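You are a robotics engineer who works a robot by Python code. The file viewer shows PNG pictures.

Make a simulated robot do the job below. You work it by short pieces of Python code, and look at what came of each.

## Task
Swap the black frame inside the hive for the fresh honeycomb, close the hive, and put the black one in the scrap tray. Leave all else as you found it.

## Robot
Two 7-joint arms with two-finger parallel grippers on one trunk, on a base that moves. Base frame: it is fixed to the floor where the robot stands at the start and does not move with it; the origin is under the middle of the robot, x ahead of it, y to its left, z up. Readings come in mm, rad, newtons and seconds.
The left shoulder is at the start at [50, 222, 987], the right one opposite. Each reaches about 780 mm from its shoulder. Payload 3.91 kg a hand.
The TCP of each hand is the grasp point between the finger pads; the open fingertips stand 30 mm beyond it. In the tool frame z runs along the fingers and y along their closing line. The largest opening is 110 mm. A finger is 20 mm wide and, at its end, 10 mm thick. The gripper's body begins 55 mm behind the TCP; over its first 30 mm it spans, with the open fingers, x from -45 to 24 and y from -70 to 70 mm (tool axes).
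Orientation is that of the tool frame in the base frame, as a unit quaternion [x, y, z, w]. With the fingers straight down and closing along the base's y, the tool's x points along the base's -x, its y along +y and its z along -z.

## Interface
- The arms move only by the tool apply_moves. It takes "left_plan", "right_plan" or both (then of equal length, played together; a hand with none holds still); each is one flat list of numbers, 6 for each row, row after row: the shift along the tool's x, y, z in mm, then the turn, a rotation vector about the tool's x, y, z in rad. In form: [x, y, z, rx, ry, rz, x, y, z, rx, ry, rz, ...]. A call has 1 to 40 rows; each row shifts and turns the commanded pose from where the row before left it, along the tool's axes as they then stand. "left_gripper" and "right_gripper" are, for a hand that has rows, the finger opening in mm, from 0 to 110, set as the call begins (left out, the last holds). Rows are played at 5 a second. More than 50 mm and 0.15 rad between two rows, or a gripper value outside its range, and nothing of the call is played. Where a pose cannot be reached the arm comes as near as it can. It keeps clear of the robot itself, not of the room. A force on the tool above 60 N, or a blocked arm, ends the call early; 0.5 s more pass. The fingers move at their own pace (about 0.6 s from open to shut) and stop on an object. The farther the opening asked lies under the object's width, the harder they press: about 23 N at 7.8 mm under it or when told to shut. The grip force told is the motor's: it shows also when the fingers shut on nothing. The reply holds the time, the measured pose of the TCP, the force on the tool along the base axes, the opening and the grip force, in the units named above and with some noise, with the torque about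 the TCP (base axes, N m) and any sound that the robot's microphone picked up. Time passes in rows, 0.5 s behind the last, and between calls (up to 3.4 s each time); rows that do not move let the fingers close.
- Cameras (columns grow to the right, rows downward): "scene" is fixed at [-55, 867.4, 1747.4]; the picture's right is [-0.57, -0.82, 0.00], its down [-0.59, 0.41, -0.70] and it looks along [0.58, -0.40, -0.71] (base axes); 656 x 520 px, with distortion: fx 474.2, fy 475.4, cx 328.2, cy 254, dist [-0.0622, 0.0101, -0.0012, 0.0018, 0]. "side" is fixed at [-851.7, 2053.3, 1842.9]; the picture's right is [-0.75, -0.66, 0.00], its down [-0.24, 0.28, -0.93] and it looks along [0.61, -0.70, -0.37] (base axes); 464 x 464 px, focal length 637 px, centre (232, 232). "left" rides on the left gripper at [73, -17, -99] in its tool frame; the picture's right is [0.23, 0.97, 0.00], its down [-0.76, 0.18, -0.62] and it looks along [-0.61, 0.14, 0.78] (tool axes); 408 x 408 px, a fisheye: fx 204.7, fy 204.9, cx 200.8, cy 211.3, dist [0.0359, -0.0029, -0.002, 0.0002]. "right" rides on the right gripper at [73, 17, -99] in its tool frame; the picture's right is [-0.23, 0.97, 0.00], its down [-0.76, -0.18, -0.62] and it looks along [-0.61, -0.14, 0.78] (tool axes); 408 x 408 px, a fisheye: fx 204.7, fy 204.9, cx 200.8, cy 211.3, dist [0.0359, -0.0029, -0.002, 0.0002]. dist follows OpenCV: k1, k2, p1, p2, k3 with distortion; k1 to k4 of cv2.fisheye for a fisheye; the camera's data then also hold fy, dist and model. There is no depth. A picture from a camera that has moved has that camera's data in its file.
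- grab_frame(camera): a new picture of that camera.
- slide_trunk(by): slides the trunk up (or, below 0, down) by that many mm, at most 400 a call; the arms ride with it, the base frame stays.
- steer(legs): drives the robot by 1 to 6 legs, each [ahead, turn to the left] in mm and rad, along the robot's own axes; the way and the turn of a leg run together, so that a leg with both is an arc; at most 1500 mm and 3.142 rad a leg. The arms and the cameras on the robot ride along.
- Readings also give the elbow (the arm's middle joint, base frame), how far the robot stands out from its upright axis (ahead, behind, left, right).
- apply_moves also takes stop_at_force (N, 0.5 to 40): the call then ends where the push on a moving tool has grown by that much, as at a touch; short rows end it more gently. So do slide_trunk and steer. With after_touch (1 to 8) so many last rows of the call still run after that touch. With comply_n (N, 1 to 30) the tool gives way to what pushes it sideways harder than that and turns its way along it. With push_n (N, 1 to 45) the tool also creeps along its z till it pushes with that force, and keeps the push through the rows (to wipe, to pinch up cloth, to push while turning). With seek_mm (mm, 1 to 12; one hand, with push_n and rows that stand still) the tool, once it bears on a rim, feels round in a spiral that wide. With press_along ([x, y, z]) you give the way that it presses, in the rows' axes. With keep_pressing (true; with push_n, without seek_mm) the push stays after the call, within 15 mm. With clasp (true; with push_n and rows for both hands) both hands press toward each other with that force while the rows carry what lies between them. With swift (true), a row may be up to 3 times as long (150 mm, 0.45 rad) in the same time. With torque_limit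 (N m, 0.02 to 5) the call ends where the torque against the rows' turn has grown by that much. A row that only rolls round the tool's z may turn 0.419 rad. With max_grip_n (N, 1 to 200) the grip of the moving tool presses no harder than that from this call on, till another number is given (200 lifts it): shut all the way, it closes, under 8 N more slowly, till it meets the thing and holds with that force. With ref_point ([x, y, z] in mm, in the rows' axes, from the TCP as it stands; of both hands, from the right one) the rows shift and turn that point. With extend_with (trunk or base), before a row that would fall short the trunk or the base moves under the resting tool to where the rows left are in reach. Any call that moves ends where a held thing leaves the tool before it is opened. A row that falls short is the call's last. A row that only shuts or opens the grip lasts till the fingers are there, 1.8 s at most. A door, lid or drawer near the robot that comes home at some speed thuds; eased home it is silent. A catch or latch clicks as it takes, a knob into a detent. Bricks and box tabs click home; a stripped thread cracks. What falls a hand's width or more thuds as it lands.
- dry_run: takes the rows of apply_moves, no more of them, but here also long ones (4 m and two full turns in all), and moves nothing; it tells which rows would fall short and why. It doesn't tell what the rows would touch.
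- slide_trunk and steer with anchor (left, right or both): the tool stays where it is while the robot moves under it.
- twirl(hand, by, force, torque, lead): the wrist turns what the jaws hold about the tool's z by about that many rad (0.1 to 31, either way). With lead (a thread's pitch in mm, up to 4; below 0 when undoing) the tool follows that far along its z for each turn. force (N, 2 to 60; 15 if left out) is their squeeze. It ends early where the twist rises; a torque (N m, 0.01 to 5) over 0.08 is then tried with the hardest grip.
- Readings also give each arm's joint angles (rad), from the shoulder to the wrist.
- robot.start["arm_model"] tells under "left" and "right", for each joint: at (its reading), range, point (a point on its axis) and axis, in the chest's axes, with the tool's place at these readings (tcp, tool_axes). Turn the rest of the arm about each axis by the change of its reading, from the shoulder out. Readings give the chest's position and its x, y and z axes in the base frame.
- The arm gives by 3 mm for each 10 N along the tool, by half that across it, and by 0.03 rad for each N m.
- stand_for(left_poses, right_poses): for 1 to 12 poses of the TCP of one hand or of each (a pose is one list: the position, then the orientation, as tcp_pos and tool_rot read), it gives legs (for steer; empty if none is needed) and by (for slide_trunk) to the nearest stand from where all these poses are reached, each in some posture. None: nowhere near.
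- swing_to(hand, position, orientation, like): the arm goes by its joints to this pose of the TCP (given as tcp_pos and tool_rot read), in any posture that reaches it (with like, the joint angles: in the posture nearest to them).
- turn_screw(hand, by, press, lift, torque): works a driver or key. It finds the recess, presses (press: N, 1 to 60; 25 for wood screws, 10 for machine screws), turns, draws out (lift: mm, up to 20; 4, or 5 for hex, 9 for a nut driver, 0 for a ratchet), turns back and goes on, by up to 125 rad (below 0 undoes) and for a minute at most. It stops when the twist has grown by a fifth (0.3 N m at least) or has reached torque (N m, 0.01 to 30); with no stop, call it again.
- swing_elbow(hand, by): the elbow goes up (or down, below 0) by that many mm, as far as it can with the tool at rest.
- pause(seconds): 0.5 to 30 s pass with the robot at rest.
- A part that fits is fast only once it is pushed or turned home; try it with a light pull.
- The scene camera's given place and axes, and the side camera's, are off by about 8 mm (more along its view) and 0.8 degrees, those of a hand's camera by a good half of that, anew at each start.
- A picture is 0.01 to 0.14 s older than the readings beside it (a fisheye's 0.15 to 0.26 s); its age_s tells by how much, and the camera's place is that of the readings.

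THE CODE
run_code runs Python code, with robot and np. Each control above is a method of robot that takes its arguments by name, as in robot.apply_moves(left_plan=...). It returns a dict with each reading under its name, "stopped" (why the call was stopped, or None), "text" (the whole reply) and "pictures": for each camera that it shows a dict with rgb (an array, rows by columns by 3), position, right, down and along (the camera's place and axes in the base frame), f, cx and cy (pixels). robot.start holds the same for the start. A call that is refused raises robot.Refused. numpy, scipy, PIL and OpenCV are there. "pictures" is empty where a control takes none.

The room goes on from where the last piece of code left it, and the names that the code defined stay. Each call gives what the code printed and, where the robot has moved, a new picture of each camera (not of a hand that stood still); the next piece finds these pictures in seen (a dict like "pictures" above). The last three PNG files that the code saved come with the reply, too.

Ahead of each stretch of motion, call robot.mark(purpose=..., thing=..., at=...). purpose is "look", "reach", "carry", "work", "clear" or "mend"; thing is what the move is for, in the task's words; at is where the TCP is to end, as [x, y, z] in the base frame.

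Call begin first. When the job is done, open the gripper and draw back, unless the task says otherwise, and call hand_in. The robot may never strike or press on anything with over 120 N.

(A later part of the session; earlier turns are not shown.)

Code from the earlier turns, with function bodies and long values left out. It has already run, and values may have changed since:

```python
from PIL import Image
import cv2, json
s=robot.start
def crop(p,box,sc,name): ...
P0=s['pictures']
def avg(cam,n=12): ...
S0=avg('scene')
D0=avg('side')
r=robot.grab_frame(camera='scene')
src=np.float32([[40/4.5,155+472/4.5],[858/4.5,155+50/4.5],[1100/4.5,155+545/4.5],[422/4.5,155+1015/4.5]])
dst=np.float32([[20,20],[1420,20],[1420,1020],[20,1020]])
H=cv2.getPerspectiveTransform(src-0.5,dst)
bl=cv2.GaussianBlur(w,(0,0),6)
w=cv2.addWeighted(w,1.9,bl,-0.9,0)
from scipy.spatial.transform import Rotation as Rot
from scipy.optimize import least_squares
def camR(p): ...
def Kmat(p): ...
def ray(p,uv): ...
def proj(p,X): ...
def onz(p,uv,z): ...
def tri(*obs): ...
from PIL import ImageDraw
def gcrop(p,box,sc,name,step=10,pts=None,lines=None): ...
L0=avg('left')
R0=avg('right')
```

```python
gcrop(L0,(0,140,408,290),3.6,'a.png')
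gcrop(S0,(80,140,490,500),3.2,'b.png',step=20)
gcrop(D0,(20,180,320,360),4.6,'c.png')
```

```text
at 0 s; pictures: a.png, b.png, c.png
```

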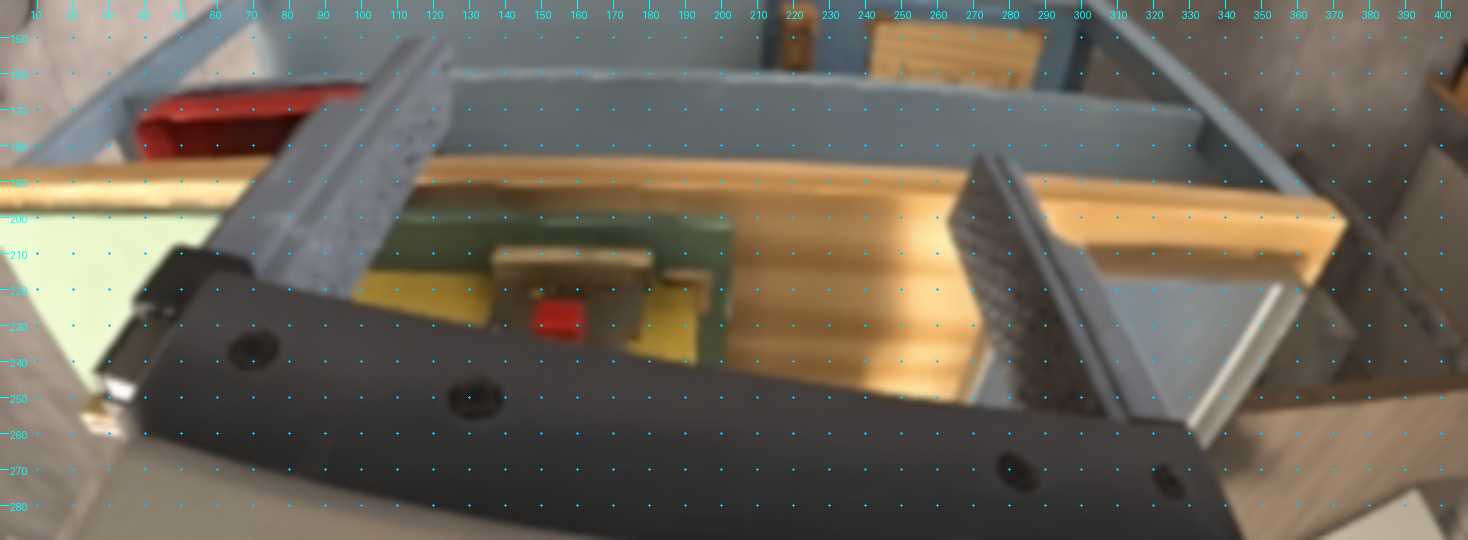

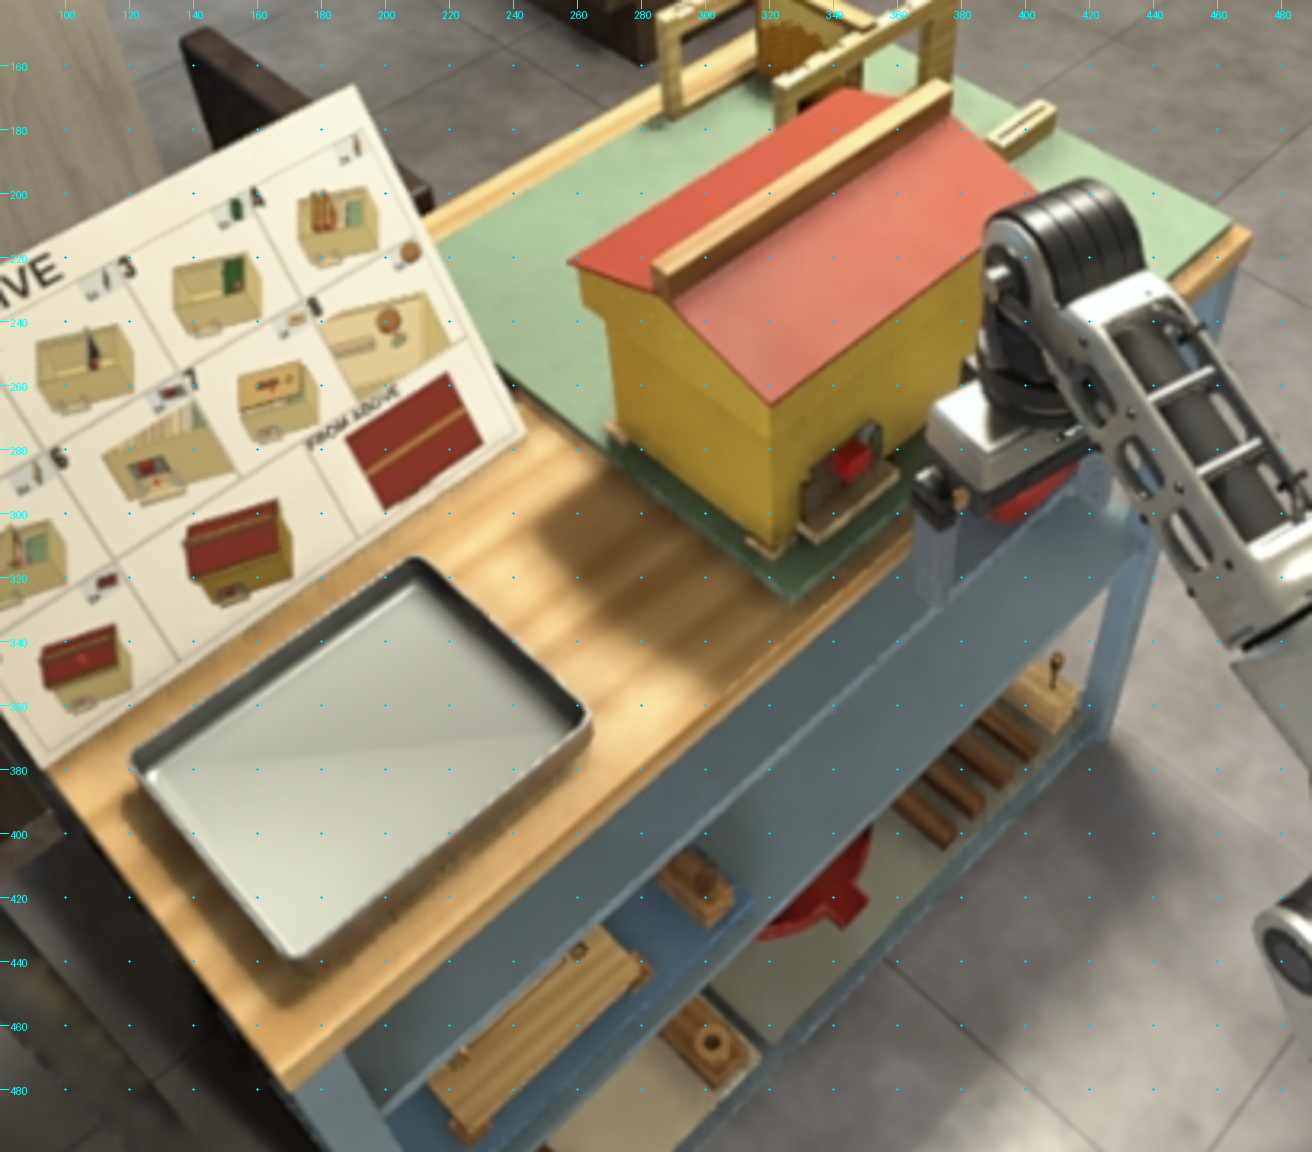

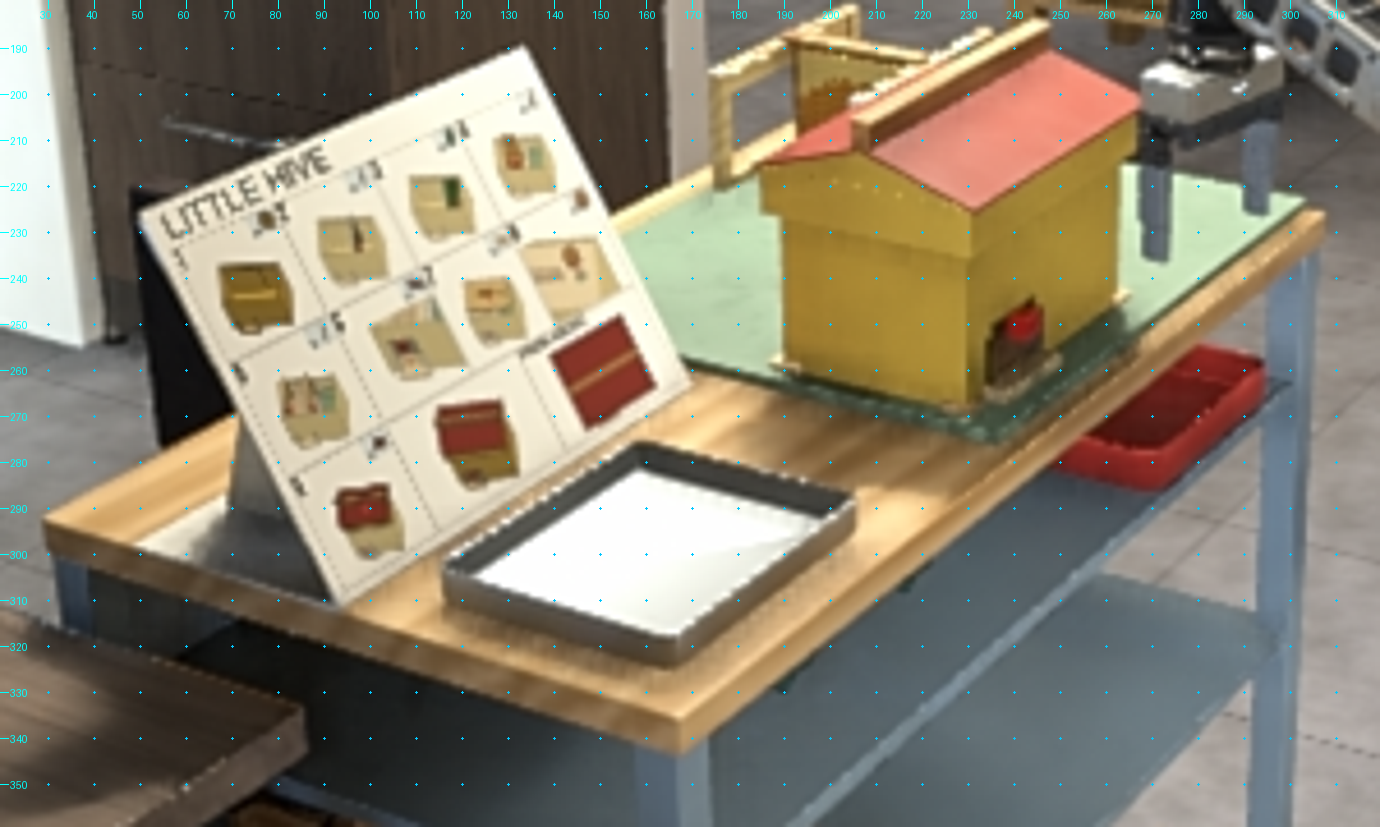

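```python
obs={
'matFL':{'S':(327,327),'D':(236,275),'L':(202.5,201),'R':(388,173)},
'matFR':{'S':(464.5,208.5),'D':(303.5,223),'R':(192.5,239.5)},
'tabFL':{'S':(168,473.5),'D':(167.5,336),'L':(373.5,202)},
'tabFR':{'S':(470.5,211.5),'D':(307.5,226),'R':(185.5,234)},
'knob':{'S':(346.5,283.5),'D':(242.3,249.5),'L':(154.7,228.7),'R':(375.5,201)},
'landL':{'S':(334.7,307.3),'L':(180.5,211.5),'R':(378.7,185)},
'landR':{'S':(360,286.3),'D':(250,256.7),'L':(136.3,211.5),'R':(352,194)},
'roofFL':{'S':(320.5,265.5),'D':(231.3,225)},
'roofBL':{'S':(256.8,221),'D':(184.5,214.7)},
'ridgeLF':{'S':(287.5,225.3),'D':(208.3,206.5)},
'ridgeLB':{'S':(283,222),'D':(204.7,205.5)},
'ridgeRF':{'S':(377,166.5),'D':(247.7,184.3)},
'ridgeRB':{'S':(372.5,164),'D':(244.5,183.5)},
'cardTL':{'S':(8.6,259.3),'D':(49.5,226)},
'cardTR':{'S':(190,166),'D':(133.3,189.3)},
'cardBR':{'S':(244,275.3),'D':(170,263)},
'cardBL':{'S':(93.5,379.7),'D':(93.3,311)},
'rackBL':{'S':(286,144.5),'D':(174.5,195)},
'rackBR':{'S':(340.5,116.5),'D':(204.5,181)},
'rackFR':{'S':(377,133.7),'D':(233.5,186)},
'rackFL':{'S':(323.5,165),'D':(205.5,201)},
'freshB':{'S':(315,129),'D':(191,187)},
'freshF':{'S':(351.5,147.7),'D':(220.5,191.5)},
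'skirtFL':{'S':(320,276),'D':(230.7,235.7)},
'skirtBL':{'S':(261.7,235),'D':(185.3,225.7)},
'bodyFL':{'S':(320.7,311),'D':(230,268)},
'bodyBL':{'S':(272.5,272),'D':(190,257.5)},
'fingL':{'S':(372,327),'D':(271,236)},
'fingR':{'S':(421.5,297),'D':(292.7,226)},
}
cams={'S':S0,'D':D0,'L':L0,'R':R0}
for k,o in obs.items(): print(k,*tri(*[(cams[c],uv) for c,uv in o.items()]))
def adj(p,d):
    q=dict(p);R=camR(p);q['position']=p['position']+R@d[:3];R2=R@Rot.from_rotvec(d[3:6]).as_matrix()
    q['right'],q['down'],q['along']=R2.T; return q
names=list(obs);cn=list(cams)
X0=np.array([tri(*[(cams[c],uv) for c,uv in obs[k].items()])[0] for k in names])
sig={'S':np.r_[5,5,9,[.008]*3],'D':np.r_[5,5,9,[.008]*3],'L':np.r_[2.7,2.7,5,[.0045]*3],'R':np.r_[2.7,2.7,5,[.0045]*3]}
def res(x):
    d=x[:24].reshape(4,6);X=dict(zip(names,x[24:].reshape(-1,3)));cc={c:adj(cams[c],d[i]) for i,c in enumerate(cn)};r=[]
    for k in names:
        for c,uv in obs[k].items(): r+=list((proj(cc[c],X[k])-uv)/0.6)
    for i,c in enumerate(cn): r+=list(d[i]/sig[c])
    r+=list((X['fingL']-[318.8,516.6,1065.3])/2.5)+list((X['fingR']-[318.8,396.6,1065.3])/2.5)
    for a,b in [('matFL','matFR'),('tabFL','tabFR'),('roofFL','roofBL'),('ridgeLF','ridgeRF'),('ridgeLB','ridgeRB'),('ridgeLF','ridgeLB'),('cardTL','cardTR'),('cardBL','cardBR'),('rackBL','rackBR'),('rackBL','rackFR'),('rackBL','rackFL'),('freshB','freshF'),('skirtFL','skirtBL'),('bodyFL','bodyBL'),('landL','landR')]:
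        r.append((X[a][2]-X[b][2])/0.5)
    return np.array(r)
sol=least_squares(res,np.r_[np.zeros(24),X0.ravel()],loss='soft_l1')
np.set_printoptions(suppress=True,precision=4,linewidth=160)
dc=dict(zip(cn,sol.x[:24].reshape(4,6)));print(dc,sol.cost)
XX=dict(zip(names,sol.x[24:].reshape(-1,3)))
for k in names: print(k,XX[k].round(1))
```

```text
matFL [480.4 500.7 862. ] [[0.2, -4.8], [-0.4, 0.7], [1.0, 1.9], [-0.4, -4.4]]
matFR [592.6 -70.7 864. ] [[2.3, -3.7], [-0.9, 1.2], [1.4, -2.2]]
tabFL [373.2 935.  852.7] [[-0.9, -2.2], [0.2, 0.5], [0.5, -1.0]]
tabFR [583.6 -89.6 847.9] [[1.9, -3.2], [-0.8, 1.0], [1.2, -2.0]]
knob [520.7 417.2 920.4] [[0.4, -4.6], [-0.2, 1.1], [0.8, 1.5], [0.1, -3.6]]
landL [508.7 461.4 872. ] [[-0.6, -3.5], [1.0, 1.8], [-0.8, -4.0]]
landR [524.3 370.4 874.9] [[1.0, -4.2], [-0.6, 1.1], [0.6, 0.5], [0.5, -2.8]]
roofFL [ 486.4  514.2 1056.5] [[-0.8, -0.5], [0.5, 0.2]]
roofBL [ 670.6  556.9 1061.5] [[-0.5, -0.4], [0.3, 0.2]]
ridgeLF [ 575.4  533.4 1108. ] [[-0.7, -0.5], [0.5, 0.3]]
ridgeLB [ 589.   536.4 1108.9] [[-1.0, -0.7], [0.6, 0.4]]
ridgeRF [ 620.3  267.  1116.6] [[-0.3, -0.2], [0.2, 0.1]]
ridgeRB [ 632.7  270.7 1118. ] [[-0.4, -0.3], [0.3, 0.1]]
cardTL [ 789.3 1026.2 1121.4] [[-2.4, -2.3], [1.2, 1.4]]
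cardTR [ 859.6  622.4 1128.2] [[-1.9, -2.1], [1.2, 1.3]]
cardBR [711.8 595.5 873. ] [[-1.1, -0.8], [0.8, 0.5]]
cardBL [640.2 996.6 864.1] [[-2.2, -1.6], [1.5, 1.1]]
rackBL [ 981.1  303.3 1001.7] [[-1.2, -1.1], [0.9, 0.7]]
rackBR [1011.2   89.4 1007.3] [[-1.0, -0.9], [0.8, 0.5]]
rackFR [ 866.9   61.1 1008.4] [[-0.9, -0.6], [0.6, 0.3]]
rackFL [ 834.6  272.  1001.4] [[-1.0, -0.8], [0.7, 0.4]]
freshB [ 990.9  196.1 1009.6] [[-0.9, -0.8], [0.7, 0.5]]
freshF [ 840.6  173.9 1016.5] [[-1.0, -0.7], [0.7, 0.4]]
skirtFL [ 494.6  509.4 1013.7] [[-0.3, -0.2], [0.2, 0.1]]
skirtBL [ 672.6  550.4 1016.2] [[-1.1, -0.9], [0.7, 0.5]]
bodyFL [500.3 506.1 887.3] [[-0.5, -0.3], [0.3, 0.1]]
bodyBL [666.4 537.7 889.4] [[-0.9, -0.6], [0.6, 0.3]]
fingL [ 303.7  528.9 1069.2] [[-0.9, -0.4], [0.5, 0.1]]
fingR [ 303.   412.4 1070.3] [[-0.3, -0.1], [0.2, 0.0]]
{'S': array([-1.6661, -4.0481, -6.3664,  0.0109,  0.0024,  0.0066]), 'D': array([-0.4128, -4.534 ,  2.6953, -0.0013, -0.0014,  0.0004]), 'L': array([-0.5794,  5.6017,  3.3722, -0.0034, -0.0033, -0.0027]), 'R': array([ 0.0556, -0.3562, -0.4878, -0.0007, -0.    , -0.0099])} 17.828432386005808
matFL [484.  498.4 864.9]
matFR [599.7 -76.1 864.9]
tabFL [383.3 932.2 853. ]
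tabFR [587.7 -92.7 852.9]
knob [524.  415.5 923.6]
landL [510.3 458.3 878.5]
landR [528.7 368.9 878.4]
roofFL [ 505.   499.6 1051.2]
roofBL [ 701.5  538.6 1051.2]
ridgeLF [ 598.1  517.5 1102.3]
ridgeLB [ 612.7  519.8 1102.3]
ridgeRF [ 655.7  231.9 1102.3]
ridgeRB [ 670.2  234.  1102.3]
cardTL [ 807.  1021.3 1122.7]
cardTR [ 889.5  606.3 1122.8]
cardBR [739.8 579.1 861.6]
cardBL [657.6 990.9 861.6]
rackBL [1029.9  267.4  985.4]
rackBR [1071.7   35.6  985.4]
rackFR [921.    6.3 985.4]
rackFL [876.6 236.8 985.4]
freshB [1041.   155.3  993.9]
freshF [892.4 126.  993.9]
skirtFL [ 514.6  494.4 1007.1]
skirtBL [ 699.6  532.9 1007.1]
bodyFL [520.6 490.9 878.7]
bodyBL [693.  520.3 878.7]
fingL [ 317.1  516.6 1064.1]
fingR [ 317.4  396.6 1064.1]
at 0 s; pictures: none, as the robot has not moved
```

```python
Sc=adj(S0,dc['S']);Dc=adj(D0,dc['D']);Lc=adj(L0,dc['L']);Rc=adj(R0,dc['R'])
TH=np.radians(11.3);O=np.array([484,498.4,0.])
U=np.array([np.cos(TH),np.sin(TH),0]);V=np.array([-np.sin(TH),np.cos(TH),0]);Z=np.array([0,0,1.])
TB=np.c_[U,V,Z]
def W(u,v=None,z=None):
    a=np.array(u,float) if v is None else np.array([u,v,z],float)
    return O+a@TB.T
def T(X): return (np.array(X,float)-O)@TB
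for k in names: print(k,T(XX[k]).round(1))
def topview(p,z,ur,vr,sc,name,step=50):
    us=np.arange(ur[1],ur[0],-1/sc);vs=np.arange(vr[1],vr[0],-1/sc)
    uu,vv=np.meshgrid(us,vs,indexing='ij');X=W(np.c_[uu.ravel(),vv.ravel(),np.full(uu.size,z)])
    uv=proj(p,X).astype(np.float32).reshape(*uu.shape,2)
    im=Image.fromarray(cv2.remap(np.asarray(p['rgb']),uv[...,0],uv[...,1],cv2.INTER_CUBIC));d=ImageDraw.Draw(im)
    for u in range(int(np.ceil(ur[0]/step))*step,ur[1],step):
        y=(ur[1]-u)*sc;d.text((2,y-5),str(u),fill=(0,255,255))
        for v in range(int(np.ceil(vr[0]/step))*step,vr[1],step):
            x=(vr[1]-v)*sc;d.line([(x-3,y),(x+3,y)],fill=(0,120,255));d.line([(x,y-3),(x,y+3)],fill=(0,120,255));d.text((x-8,2),str(v),fill=(0,255,255))
    if name: im.save(name)
    return im
topview(Sc,865,(-100,600),(-680,520),1.1,'a.png')
gcrop(D0,(260,100,464,464),3.2,'b.png',step=20)
gcrop(S0,(440,260,656,520),4,'c.png',step=20)
```

```text
matFL [  0.    0.  864.9]
matFR [   0.9 -586.1  864.9]
tabFL [-13.7 445.1 853. ]
tabFR [ -14.2 -600.   852.9]
knob [ 23.  -89.2 923.6]
landL [ 17.9 -44.5 878.5]
landR [  18.5 -135.8  878.4]
roofFL [  20.8   -2.9 1051.2]
roofBL [ 221.2   -3.2 1051.2]
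ridgeLF [ 115.6   -3.6 1102.3]
ridgeLB [ 130.4   -4.3 1102.3]
ridgeRF [ 116.2 -295.  1102.3]
ridgeRB [ 130.7 -295.8 1102.3]
cardTL [ 419.2  449.5 1122.7]
cardTR [ 418.8   26.4 1122.8]
cardBR [266.6  29.  861.6]
cardBL [266.7 448.9 861.6]
rackBL [ 490.1 -333.5  985.4]
rackBR [ 485.6 -568.9  985.4]
rackFR [ 332.1 -568.2  985.4]
rackFL [ 333.7 -333.5  985.4]
freshB [ 479.  -445.6  993.9]
freshF [ 327.6 -445.2  993.9]
skirtFL [  29.3   -9.9 1007.1]
skirtBL [ 218.2   -8.4 1007.1]
bodyFL [ 34.5 -14.5 878.7]
bodyBL [209.2 -19.5 878.7]
fingL [-160.1   50.6 1064.1]
fingR [-183.4  -67.2 1064.1]
at 0 s; pictures: a.png, b.png, c.png
```

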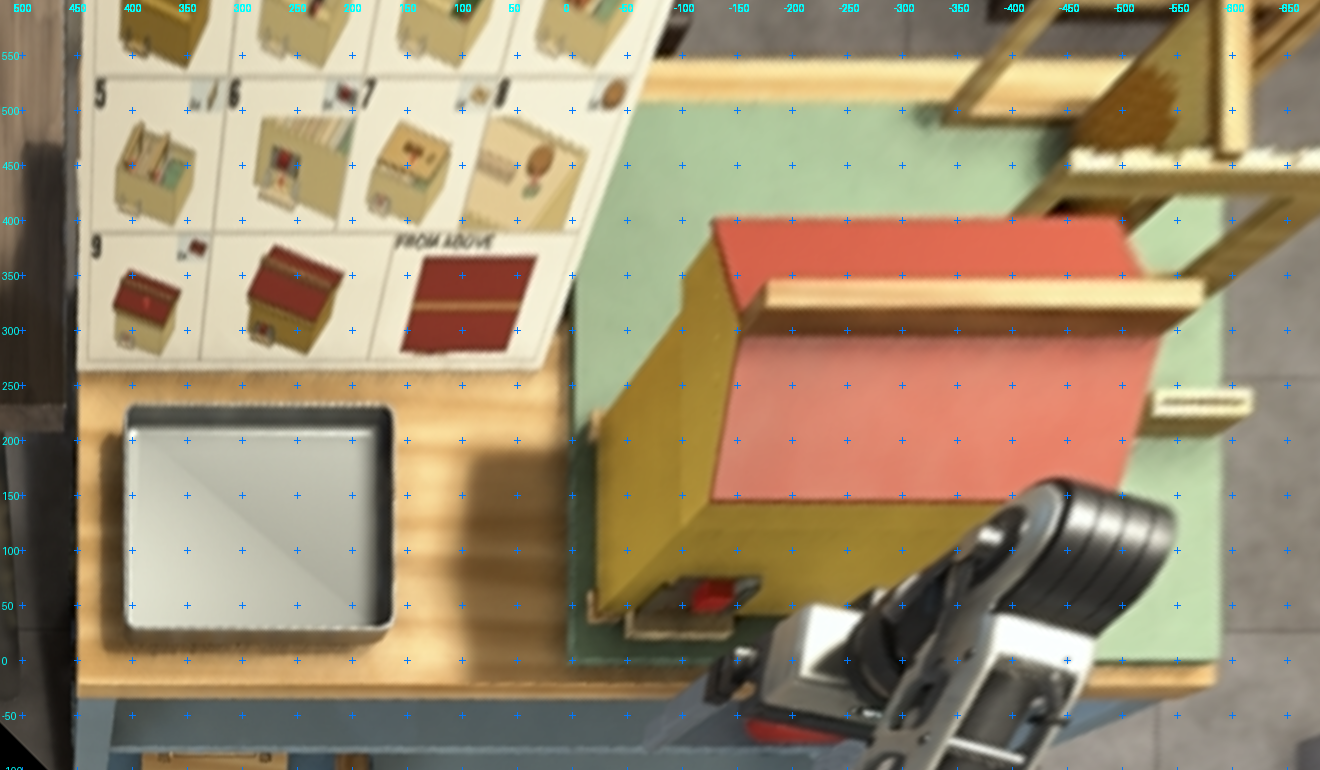

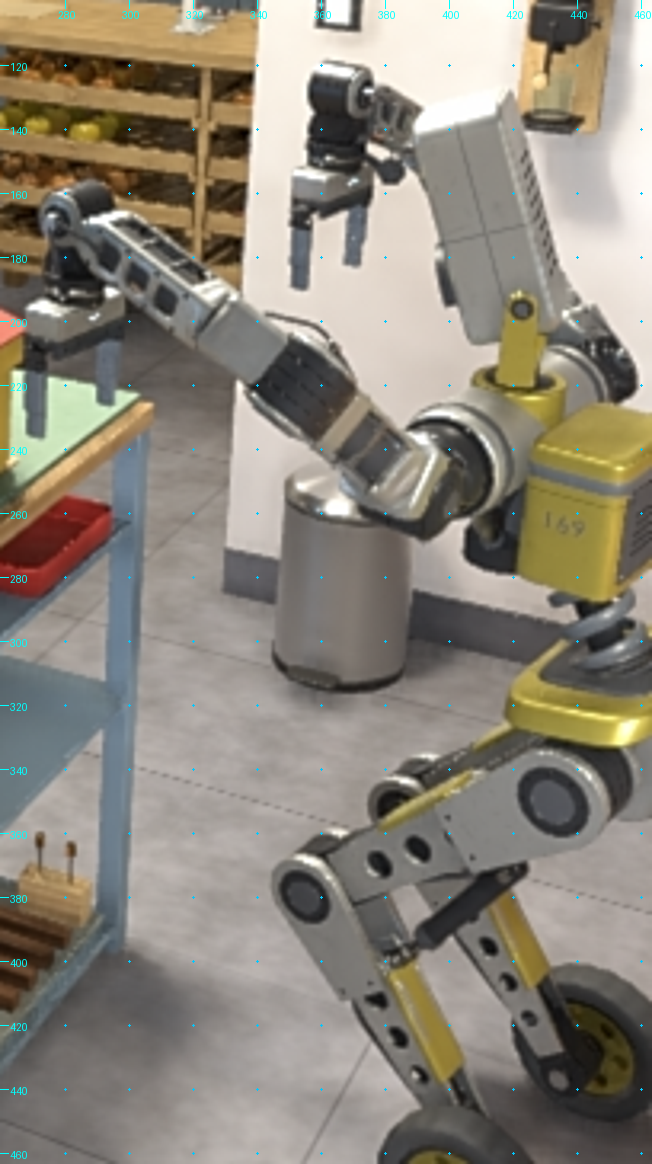

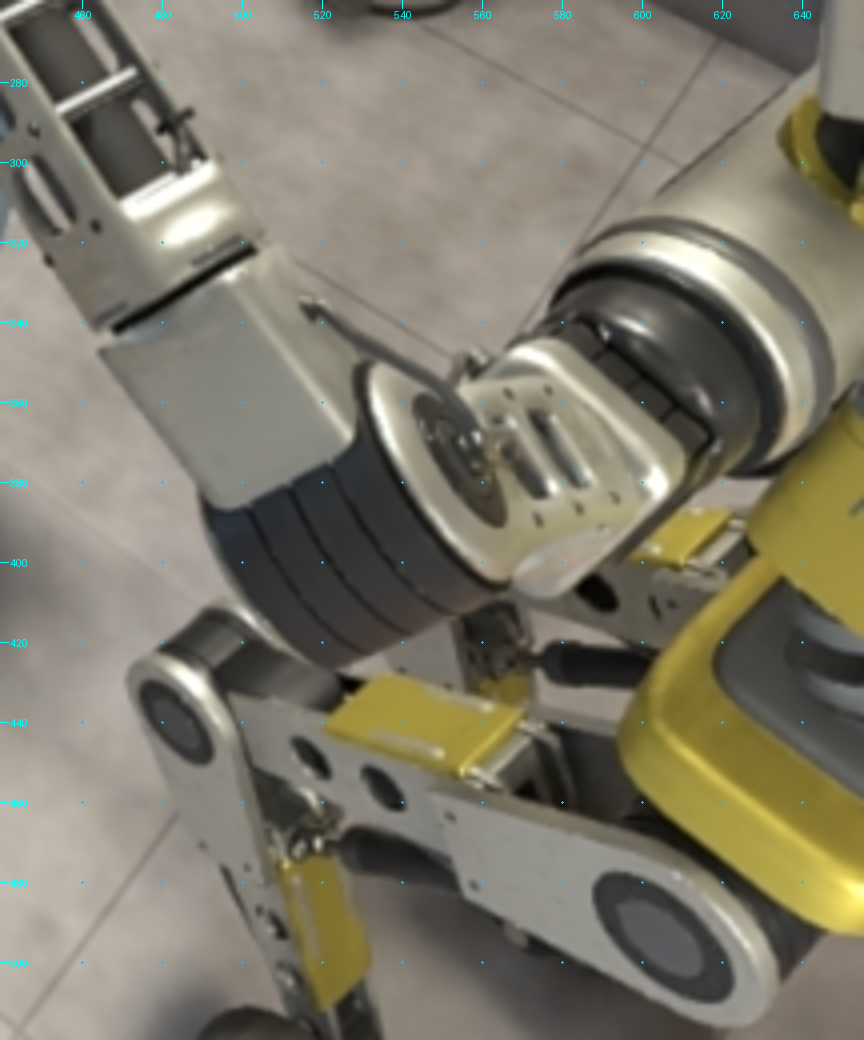

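```python
print('knee',tri((Sc,(483,440)),(Dc,(354,379.5))))
print('hip',tri((Sc,(605,494)),(Dc,(432,350))))
d=ray(Dc,(434.5,436.5));print('axle r',Dc['position']+d*(-80-Dc['position'][1])/d[1])
def Rt(yaw=0,pitch=0,roll=0):
    # tool orientation in the table frame: yaw 0 = fingers down, closing along v, tool x toward -u
    R0=np.array([[-1,0,0],[0,1,0],[0,0,-1.]])
    return TB@Rot.from_euler('z',yaw,degrees=True).as_matrix()@R0@Rot.from_euler('y',pitch,degrees=True).as_matrix()@Rot.from_euler('x',roll,degrees=True).as_matrix()
def pose(p,R): return list(W(p))+list(Rot.from_matrix(R).as_quat())
print(Rt(0,-20)[:,2])
r=robot.stand_for(right_poses=[pose([403,-445,1005],Rt()),pose([403,-445,1140],Rt()),pose([121,-110,1040],Rt()),pose([121,-150,1110],Rt(90))],left_poses=[pose([121,-110,1040],Rt())])
print(r)
for h in ['left','right']:
    m=s['arm_model'][h];P=np.array(m['point']);print(np.linalg.norm(P[3]-P[1]),np.linalg.norm(P[5]-P[3]))
print('slot holder',[T(onz(Sc,uv,z)).round() for uv,z in [((409.5,179),865),((409.5,173.5),890),((393,185.5),890),((388,182.5),890),((405.5,170.5),890)]])
print('tray',[ (T(tri((Sc,a),(Dc,b))[0]).round()) for a,b in [((172,440),(166,318.5)),((266,363),(207,287)),((209,312),(158,275)),((119,377),(114.5,303))]])
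```

```text
knee (array([167. , 162.6, 392.4]), [[-0.1, -0.0], [0.1, -0.0]])
hip (array([-124.7,  167.3,  648.8]), [[-0.0, -0.0], [0.0, -0.0]])
axle r [-87.5125 -80.     104.9636]
[ 0.3354  0.067  -0.9397]
{'stopped': None, 'text': 'legs: None\nby: None', 'legs': None, 'by': None, 'pictures': {}}
298.26863730536604 288.65235145413243
298.28161190391876 288.6890022151866
slot holder [array([ 206., -591.,  865.]), array([ 205., -584.,  890.]), array([ 204., -500.,  890.]), array([ 224., -502.,  890.]), array([ 224., -589.,  890.])]
tray [array([ 19., 405., 883.]), array([ 17., 170., 887.]), array([217., 171., 885.]), array([214., 407., 885.])]
at 0 s; pictures: scene, side
```

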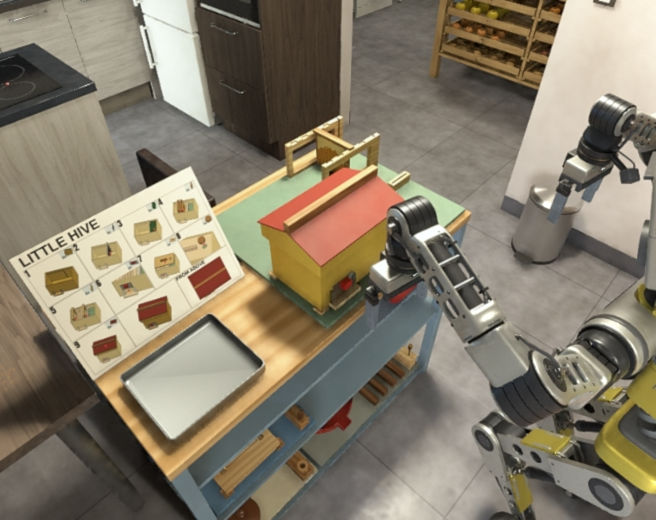

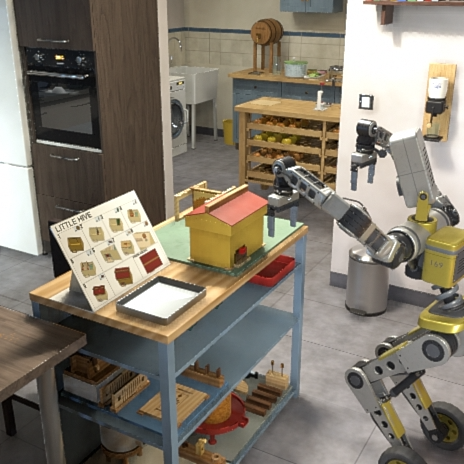

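```python
AM=s['arm_model']
def fk(h,q):
    m=AM[h];R=np.eye(3);t=np.zeros(3);pts=[]
    for i in range(7):
        p=np.array(m['point'][i]);a=np.array(m['axis'][i]);a/=np.linalg.norm(a)
        pts.append(R@p+t)
        Ri=Rot.from_rotvec(a*(q[i]-m['at'][i])).as_matrix()
        t=t+R@(p-Ri@p);R=R@Ri
    return R@np.array(m['tcp'])+t,R@np.array(m['tool_axes']).T,np.array(pts)
def ik(h,p,R,q0,w=0.3):
    rg=np.array(AM[h]['range'])
    def f(q):
        a,b,_=fk(h,q);return np.r_[a-p,200*Rot.from_matrix(R.T@b).as_rotvec(),w*(q-q0)]
    so=least_squares(f,np.clip(q0,rg[:,0]+.011,rg[:,1]-.011),bounds=(rg[:,0]+.01,rg[:,1]-.01));return so.x,np.linalg.norm(so.fun[:6])
def test(h,C,poses,q0):
    q=np.array(q0)
    for nm,p,R in poses:
        q,e=ik(h,np.array(p)-C,TB.T@R,q);pts=fk(h,q)[2]+C
        print(nm,q.round(2),round(e,1),'elb',pts[3].round(),'d',np.linalg.norm(pts[5]-pts[1]).round())
C=np.array([-185,-190,1215.])
for yaw in (90,-90):
    print(yaw)
    test('right',C,[('pre',[100,-160,1300],Rt(yaw/2)),('roof',[121,-149,1110],Rt(yaw)),('up',[121,-149,1190],Rt(yaw)),('Bup',[345,-149,1190],Rt(yaw)),('B',[345,-149,968],Rt(yaw)),('crown',[121,-149,1060],Rt(yaw)),('A',[100,-440,895],Rt(yaw)),('fresh',[403,-445,1005],Rt()),('freshup',[403,-445,1140],Rt()),('in up',[121,-110,1170],Rt()),('in',[121,-110,1040],Rt())],s['right_joint angles'])
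test('left',C,[('up',[121,-110,1170],Rt()),('in',[121,-110,1040],Rt()),('hold',[121,280,1030],Rt()),('lay',[117,290,920],Rt(0,0,-60))],s['left_joint angles'])
print(TB.T@Rt(0,0,-60)[:,2],TB.T@Rt(90)[:,0])
for nm,p in [('Lsh',C+[50,222,0]),('head',C+[30,0,200]),('chest',C+[50,0,0]),('Rsh',C+[50,-222,0])]: print(nm,proj(Sc,W(p)),proj(Dc,W(p)))
```

```text
90
pre [ 2.14  0.11 -1.22  1.58 -0.96  1.92 -2.25] 0.0 elb [ 112. -427. 1381.] d 441.0
roof [ 1.76  0.14 -1.46  1.88 -1.35  1.65 -2.95] 0.0 elb [ 157. -434. 1274.] d 377.0
up [ 1.89  0.12 -1.32  1.77 -1.19  1.78 -2.99] 0.0 elb [ 146. -429. 1314.] d 402.0
Bup [ 1.83  0.11 -1.43  1.4  -1.57  1.66 -2.99] 116.8 elb [ 152. -425. 1294.] d 474.0
B [ 1.85 -0.02 -2.19  1.46 -1.57  0.91 -2.99] 89.3 elb [ 154. -391. 1285.] d 462.0
crown [ 1.94  0.12 -1.78  1.92 -1.27  1.31 -2.99] 0.0 elb [ 144. -428. 1320.] d 369.0
A [ 1.86  0.87 -2.56  2.39 -2.15  1.02 -2.99] 35.0 elb [  61. -633. 1257.] d 251.0
fresh [ 1.72  0.49 -1.99  0.95 -1.26  1.37 -2.75] 0.0 elb [ 134. -537. 1247.] d 539.0
freshup [ 1.93  0.45 -1.94  0.84 -1.19  1.63 -2.8 ] 0.0 elb [ 127. -524. 1305.] d 551.0
in up [ 2.28  0.   -1.76  1.67 -0.87  1.37 -1.61] 0.0 elb [  93. -394. 1406.] d 422.0
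in [ 2.11 -0.09 -1.97  1.8  -1.08  1.08 -1.5 ] 0.0 elb [ 123. -368. 1359.] d 396.0
-90
pre [ 2.42  0.16 -1.55  1.58 -0.73  1.7  -0.88] 0.0 elb [  61. -441. 1438.] d 441.0
roof [ 2.33  0.06 -1.96  1.88 -0.87  1.12 -0.07] 0.0 elb [  87. -412. 1414.] d 377.0
up [ 2.42  0.11 -1.84  1.77 -0.75  1.33 -0.15] 0.0 elb [  66. -427. 1435.] d 403.0
Bup [ 2.04 -0.22 -2.    0.59 -0.89  1.68 -0.83] 0.0 elb [ 125. -331. 1337.] d 572.0
B [ 1.71 -0.16 -2.16  0.85 -1.03  1.23 -0.7 ] 0.0 elb [ 155. -348. 1245.] d 550.0
crown [ 2.22  0.03 -2.01  1.92 -1.01  1.03  0.01] 0.0 elb [ 108. -402. 1388.] d 369.0
A [ 1.92  1.02 -2.56  2.32 -1.93  0.96 -0.24] 0.0 elb [  26. -660. 1257.] d 270.0
fresh [ 1.7   0.5  -1.94  0.95 -1.29  1.39 -2.74] 0.0 elb [ 134. -538. 1242.] d 539.0
freshup [ 1.91  0.45 -1.89  0.84 -1.23  1.65 -2.79] 0.0 elb [ 127. -526. 1301.] d 551.0
in up [ 2.24  0.01 -1.72  1.67 -0.9   1.39 -1.59] 0.0 elb [ 100. -395. 1398.] d 422.0
in [ 2.07 -0.07 -1.93  1.8  -1.13  1.11 -1.47] 0.0 elb [ 128. -373. 1349.] d 396.0
up [-1.05  2.56  1.57  2.11  2.09 -1.59  1.53] 2.6 elb [  90.  180. 1343.] d 325.0
in [-1.14  2.56  1.21  2.26  1.78 -1.22  1.58] 11.5 elb [ 103.  181. 1316.] d 285.0
hold [-1.14  1.4   1.22  1.97  1.53 -1.66  0.24] 0.0 elb [-163.  329. 1195.] d 356.0
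lay [-1.14  2.56  0.01  2.08  1.05 -1.31  1.57] 4.2 elb [  99.  197. 1300.] d 332.0
[-0.     0.866 -0.5  ] [-0. -1.  0.]
Lsh [372.9792 254.8692] [268.1657 189.0887]
head [483.26    95.4796] [304.4569 115.4956]
chest [449.8938 193.1997] [296.8171 172.0273]
Rsh [508.2387 146.2991] [321.2021 157.5064]
at 0 s; pictures: none, as the robot has not moved
```

```python
last=s
def show(r,hs=('left','right')):
    global last
    last=r
    print('t',r['clock'],'stopped',r['stopped'],'base',r['robot x, y, heading'],'chest',T(r['chest position']).round(1))
    for h in hs:
        if h+'_tcp_pos' not in r: continue
        R=Rot.from_quat(r[h+'_tool_rot']).as_matrix()
        print(h,'T',T(r[h+'_tcp_pos']).round(1),'x',(TB.T@R[:,0]).round(3),'z',(TB.T@R[:,2]).round(3),'F',(np.array(r[h+'_wrist_force'])@TB).round(1),'M',(np.array(r[h+'_wrist_torque'])@TB).round(2),'gap',r[h+'_finger_gap'],'grip',r[h+'_grip_force'],'q',r[h+'_joint angles'],'elb',T(r[h+'_elbow']).round())
    known=set(s.keys())
    for k in r:
        if k not in known: print(k,':',r[k])
robot.mark(purpose='reach',thing='hive roof',at=list(W(121,-149,1110)))
r=robot.slide_trunk(by=235);show(r);print(r['text'])
```

```text
t 3.5 stopped None base [-1.9, -1.3, 0.001] chest [-572.8 -394.  1221.2]
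left T [-169.8   -7.3 1329.4] x [-0.981  0.194 -0.002] z [ 0.002  0.002 -1.   ] F [-0.4 -0.7  0. ] M [ 0.02 -0.02 -0.02] gap 110.0 grip 0.0 q [0.082, 2.203, 0.278, 1.452, 2.201, -1.944, 0.072] elb [-430.   47. 1404.]
right T [-295.1 -426.3 1388.6] x [-0.981  0.196 -0.002] z [ 0.002 -0.    -1.   ] F [-0.  -0.6  0.2] M [-0.03  0.02 -0.01] gap 110.2 grip 0.0 q [2.393, 0.099, -1.309, 1.314, -0.784, 2.007, -1.628] elb [-374. -669. 1445.]
clock: 3.5
left_tcp_pos: [318.9, 458.0, 1329.4]
left_tool_rot: [-0.001, 1.0, 0.001, 0.001]
left_wrist_force: [-0.2, -0.8, 0.0]
left_wrist_torque: [0.02, -0.02, -0.02]
left_finger_gap: 110.0
left_grip_force: 0.0
left_joint angles: [0.082, 2.203, 0.278, 1.452, 2.201, -1.944, 0.072]
left_elbow: [53.4, 460.6, 1403.7]
right_tcp_pos: [278.2, 22.5, 1388.6]
right_tool_rot: [0.0, 1.0, 0.0, 0.001]
right_wrist_force: [0.1, -0.6, 0.2]
right_wrist_torque: [-0.03, 0.01, -0.01]
right_finger_gap: 110.2
right_grip_force: 0.0
right_joint angles: [2.393, 0.099, -1.309, 1.314, -0.784, 2.007, -1.628]
right_elbow: [248.7, -230.5, 1445.3]
trunk travel left (down, up): [-464.0, 19.0]
robot x, y, heading: [-1.9, -1.3, 0.001]
stands out: [364.0, 293.0, 527.0, 298.0]
chest position: [-0.5, -0.2, 1221.2]
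chest axes: [[1.0, 0.0, 0.0], [0.0, 1.0, 0.0], [0.0, 0.0, 1.0]]
at 3 s; pictures: scene, right, left, side
```

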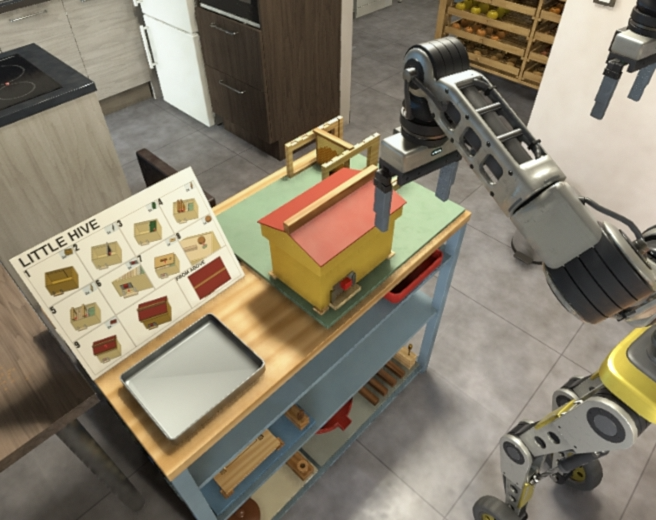

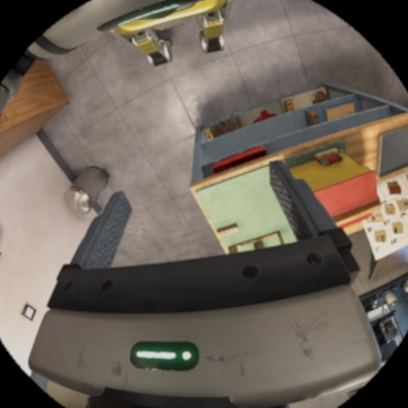

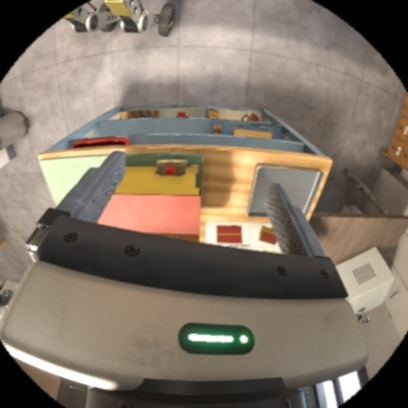

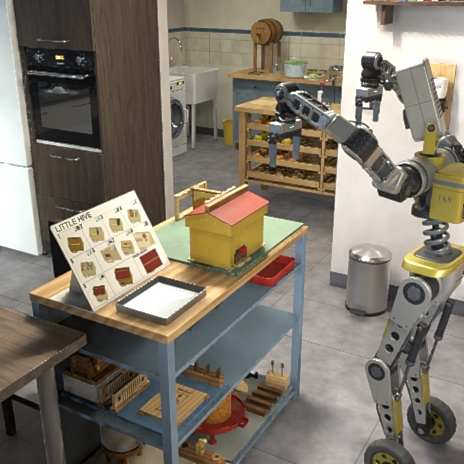

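```python
S1=avg('scene');D1=avg('side');L1=avg('left');R1=avg('right')
print('knee',tri((Sc,(513,452)),(Dc,(376,371))),'wheel',tri((Sc,(490,515)),(Dc,(388,462))))
goal=W(-178,-195,0)[:2]
def run(legs,st):
    x,y,h=st
    for L,a in legs:
        c=L*np.sinc(a/2/np.pi);x+=c*np.cos(h+a/2);y+=c*np.sin(h+a/2);h+=a
    return np.array([x,y,h])
st=last['robot x, y, heading']
so=least_squares(lambda p:run([[p[0],p[1]],[p[0],TH-st[2]-p[1]]],st)[:2]-goal,[230,1.2]);p=so.x
legs=[[float(p[0]),float(p[1])],[float(p[0]),float(TH-st[2]-p[1])]];print(legs,goal)
gcrop(R1,(180,110,408,290),5.5,'a.png')
gcrop(S1,(350,160,480,320),7,'b.png')
```

```text
knee (array([ 81.4, 159.2, 467.4]), [[0.4, 0.1], [-0.3, 0.0]]) wheel (array([ 12.6, 158.6,  74.5]), [[5.9, 1.8], [-4.9, 0.2]])
[[234.56634048208, 1.2271717803156297], [234.56634048208, -1.0309495748402704]] [347.6601 272.3017]
at 3 s; pictures: a.png, b.png
```

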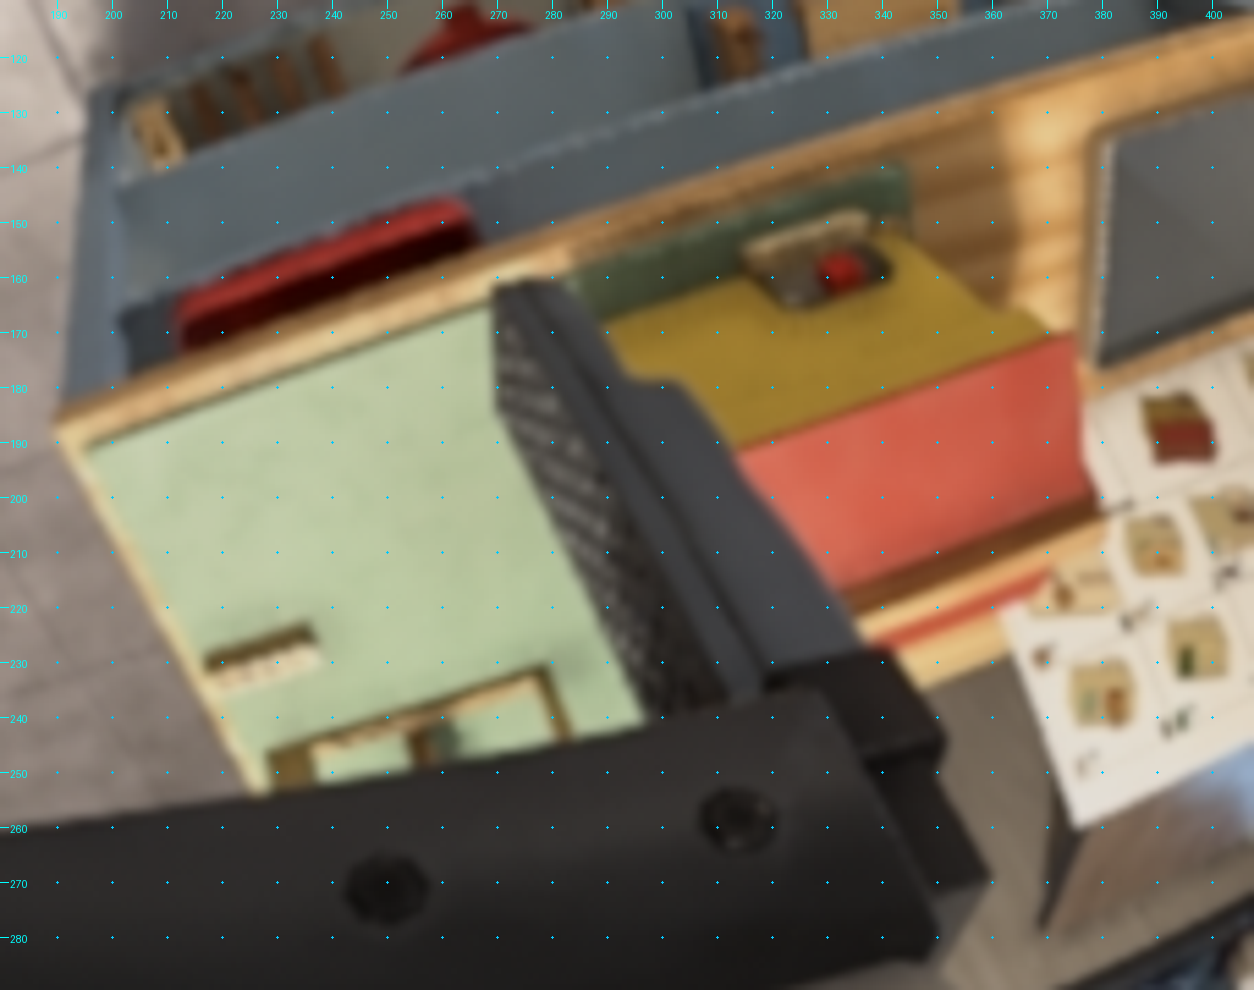

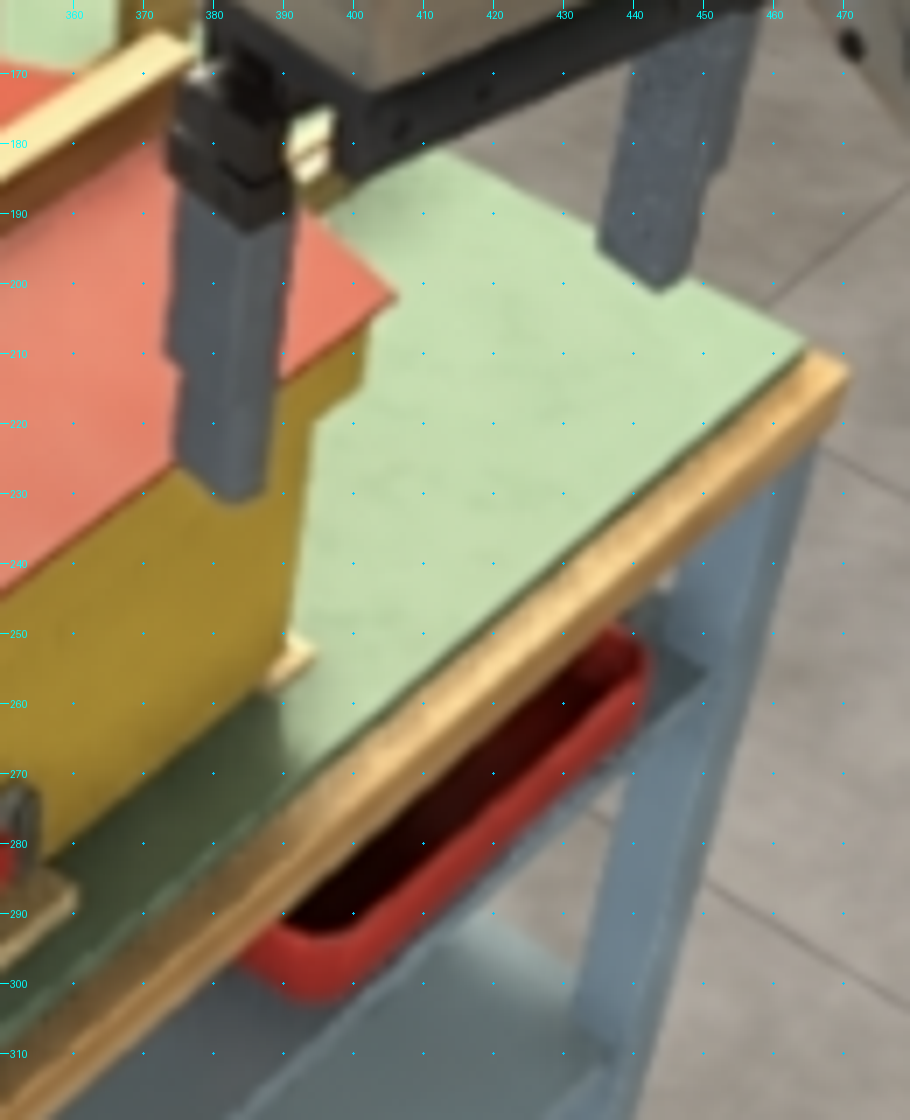

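```python
r=robot.steer(legs=legs);show(r)
```

```text
t 12.5 stopped stopped in leg 2: the robot was blocked (the scanner: something stands in the base's way); the commanded pose is now the measured one base [230.7, 202.1, 0.81] chest [-308.8 -238.8 1221.6]
left T [-315.   318.8 1329.6] x [-0.813 -0.582 -0.003] z [ 0.002  0.002 -1.   ] F [-0.3  0.2  0.4] M [ 0.02 -0.02  0.  ] gap 110.0 grip 0.1 q [0.082, 2.203, 0.278, 1.452, 2.201, -1.944, 0.072] elb [-529.  167. 1404.]
right T [ -95.1  -60.2 1389.5] x [-0.814 -0.58  -0.002] z [ 0.002  0.    -1.   ] F [ 0.5 -0.4 -0.7] M [ 0.03 -0.03 -0.01] gap 110.2 grip 0.1 q [2.393, 0.098, -1.309, 1.312, -0.785, 2.009, -1.63] elb [  29. -282. 1440.]
stops so far : 1
stopped in leg 2 : the robot was blocked (the scanner: something stands in the base's way); the commanded pose is now the measured one
at 13 s; pictures: scene, right, left, side
```

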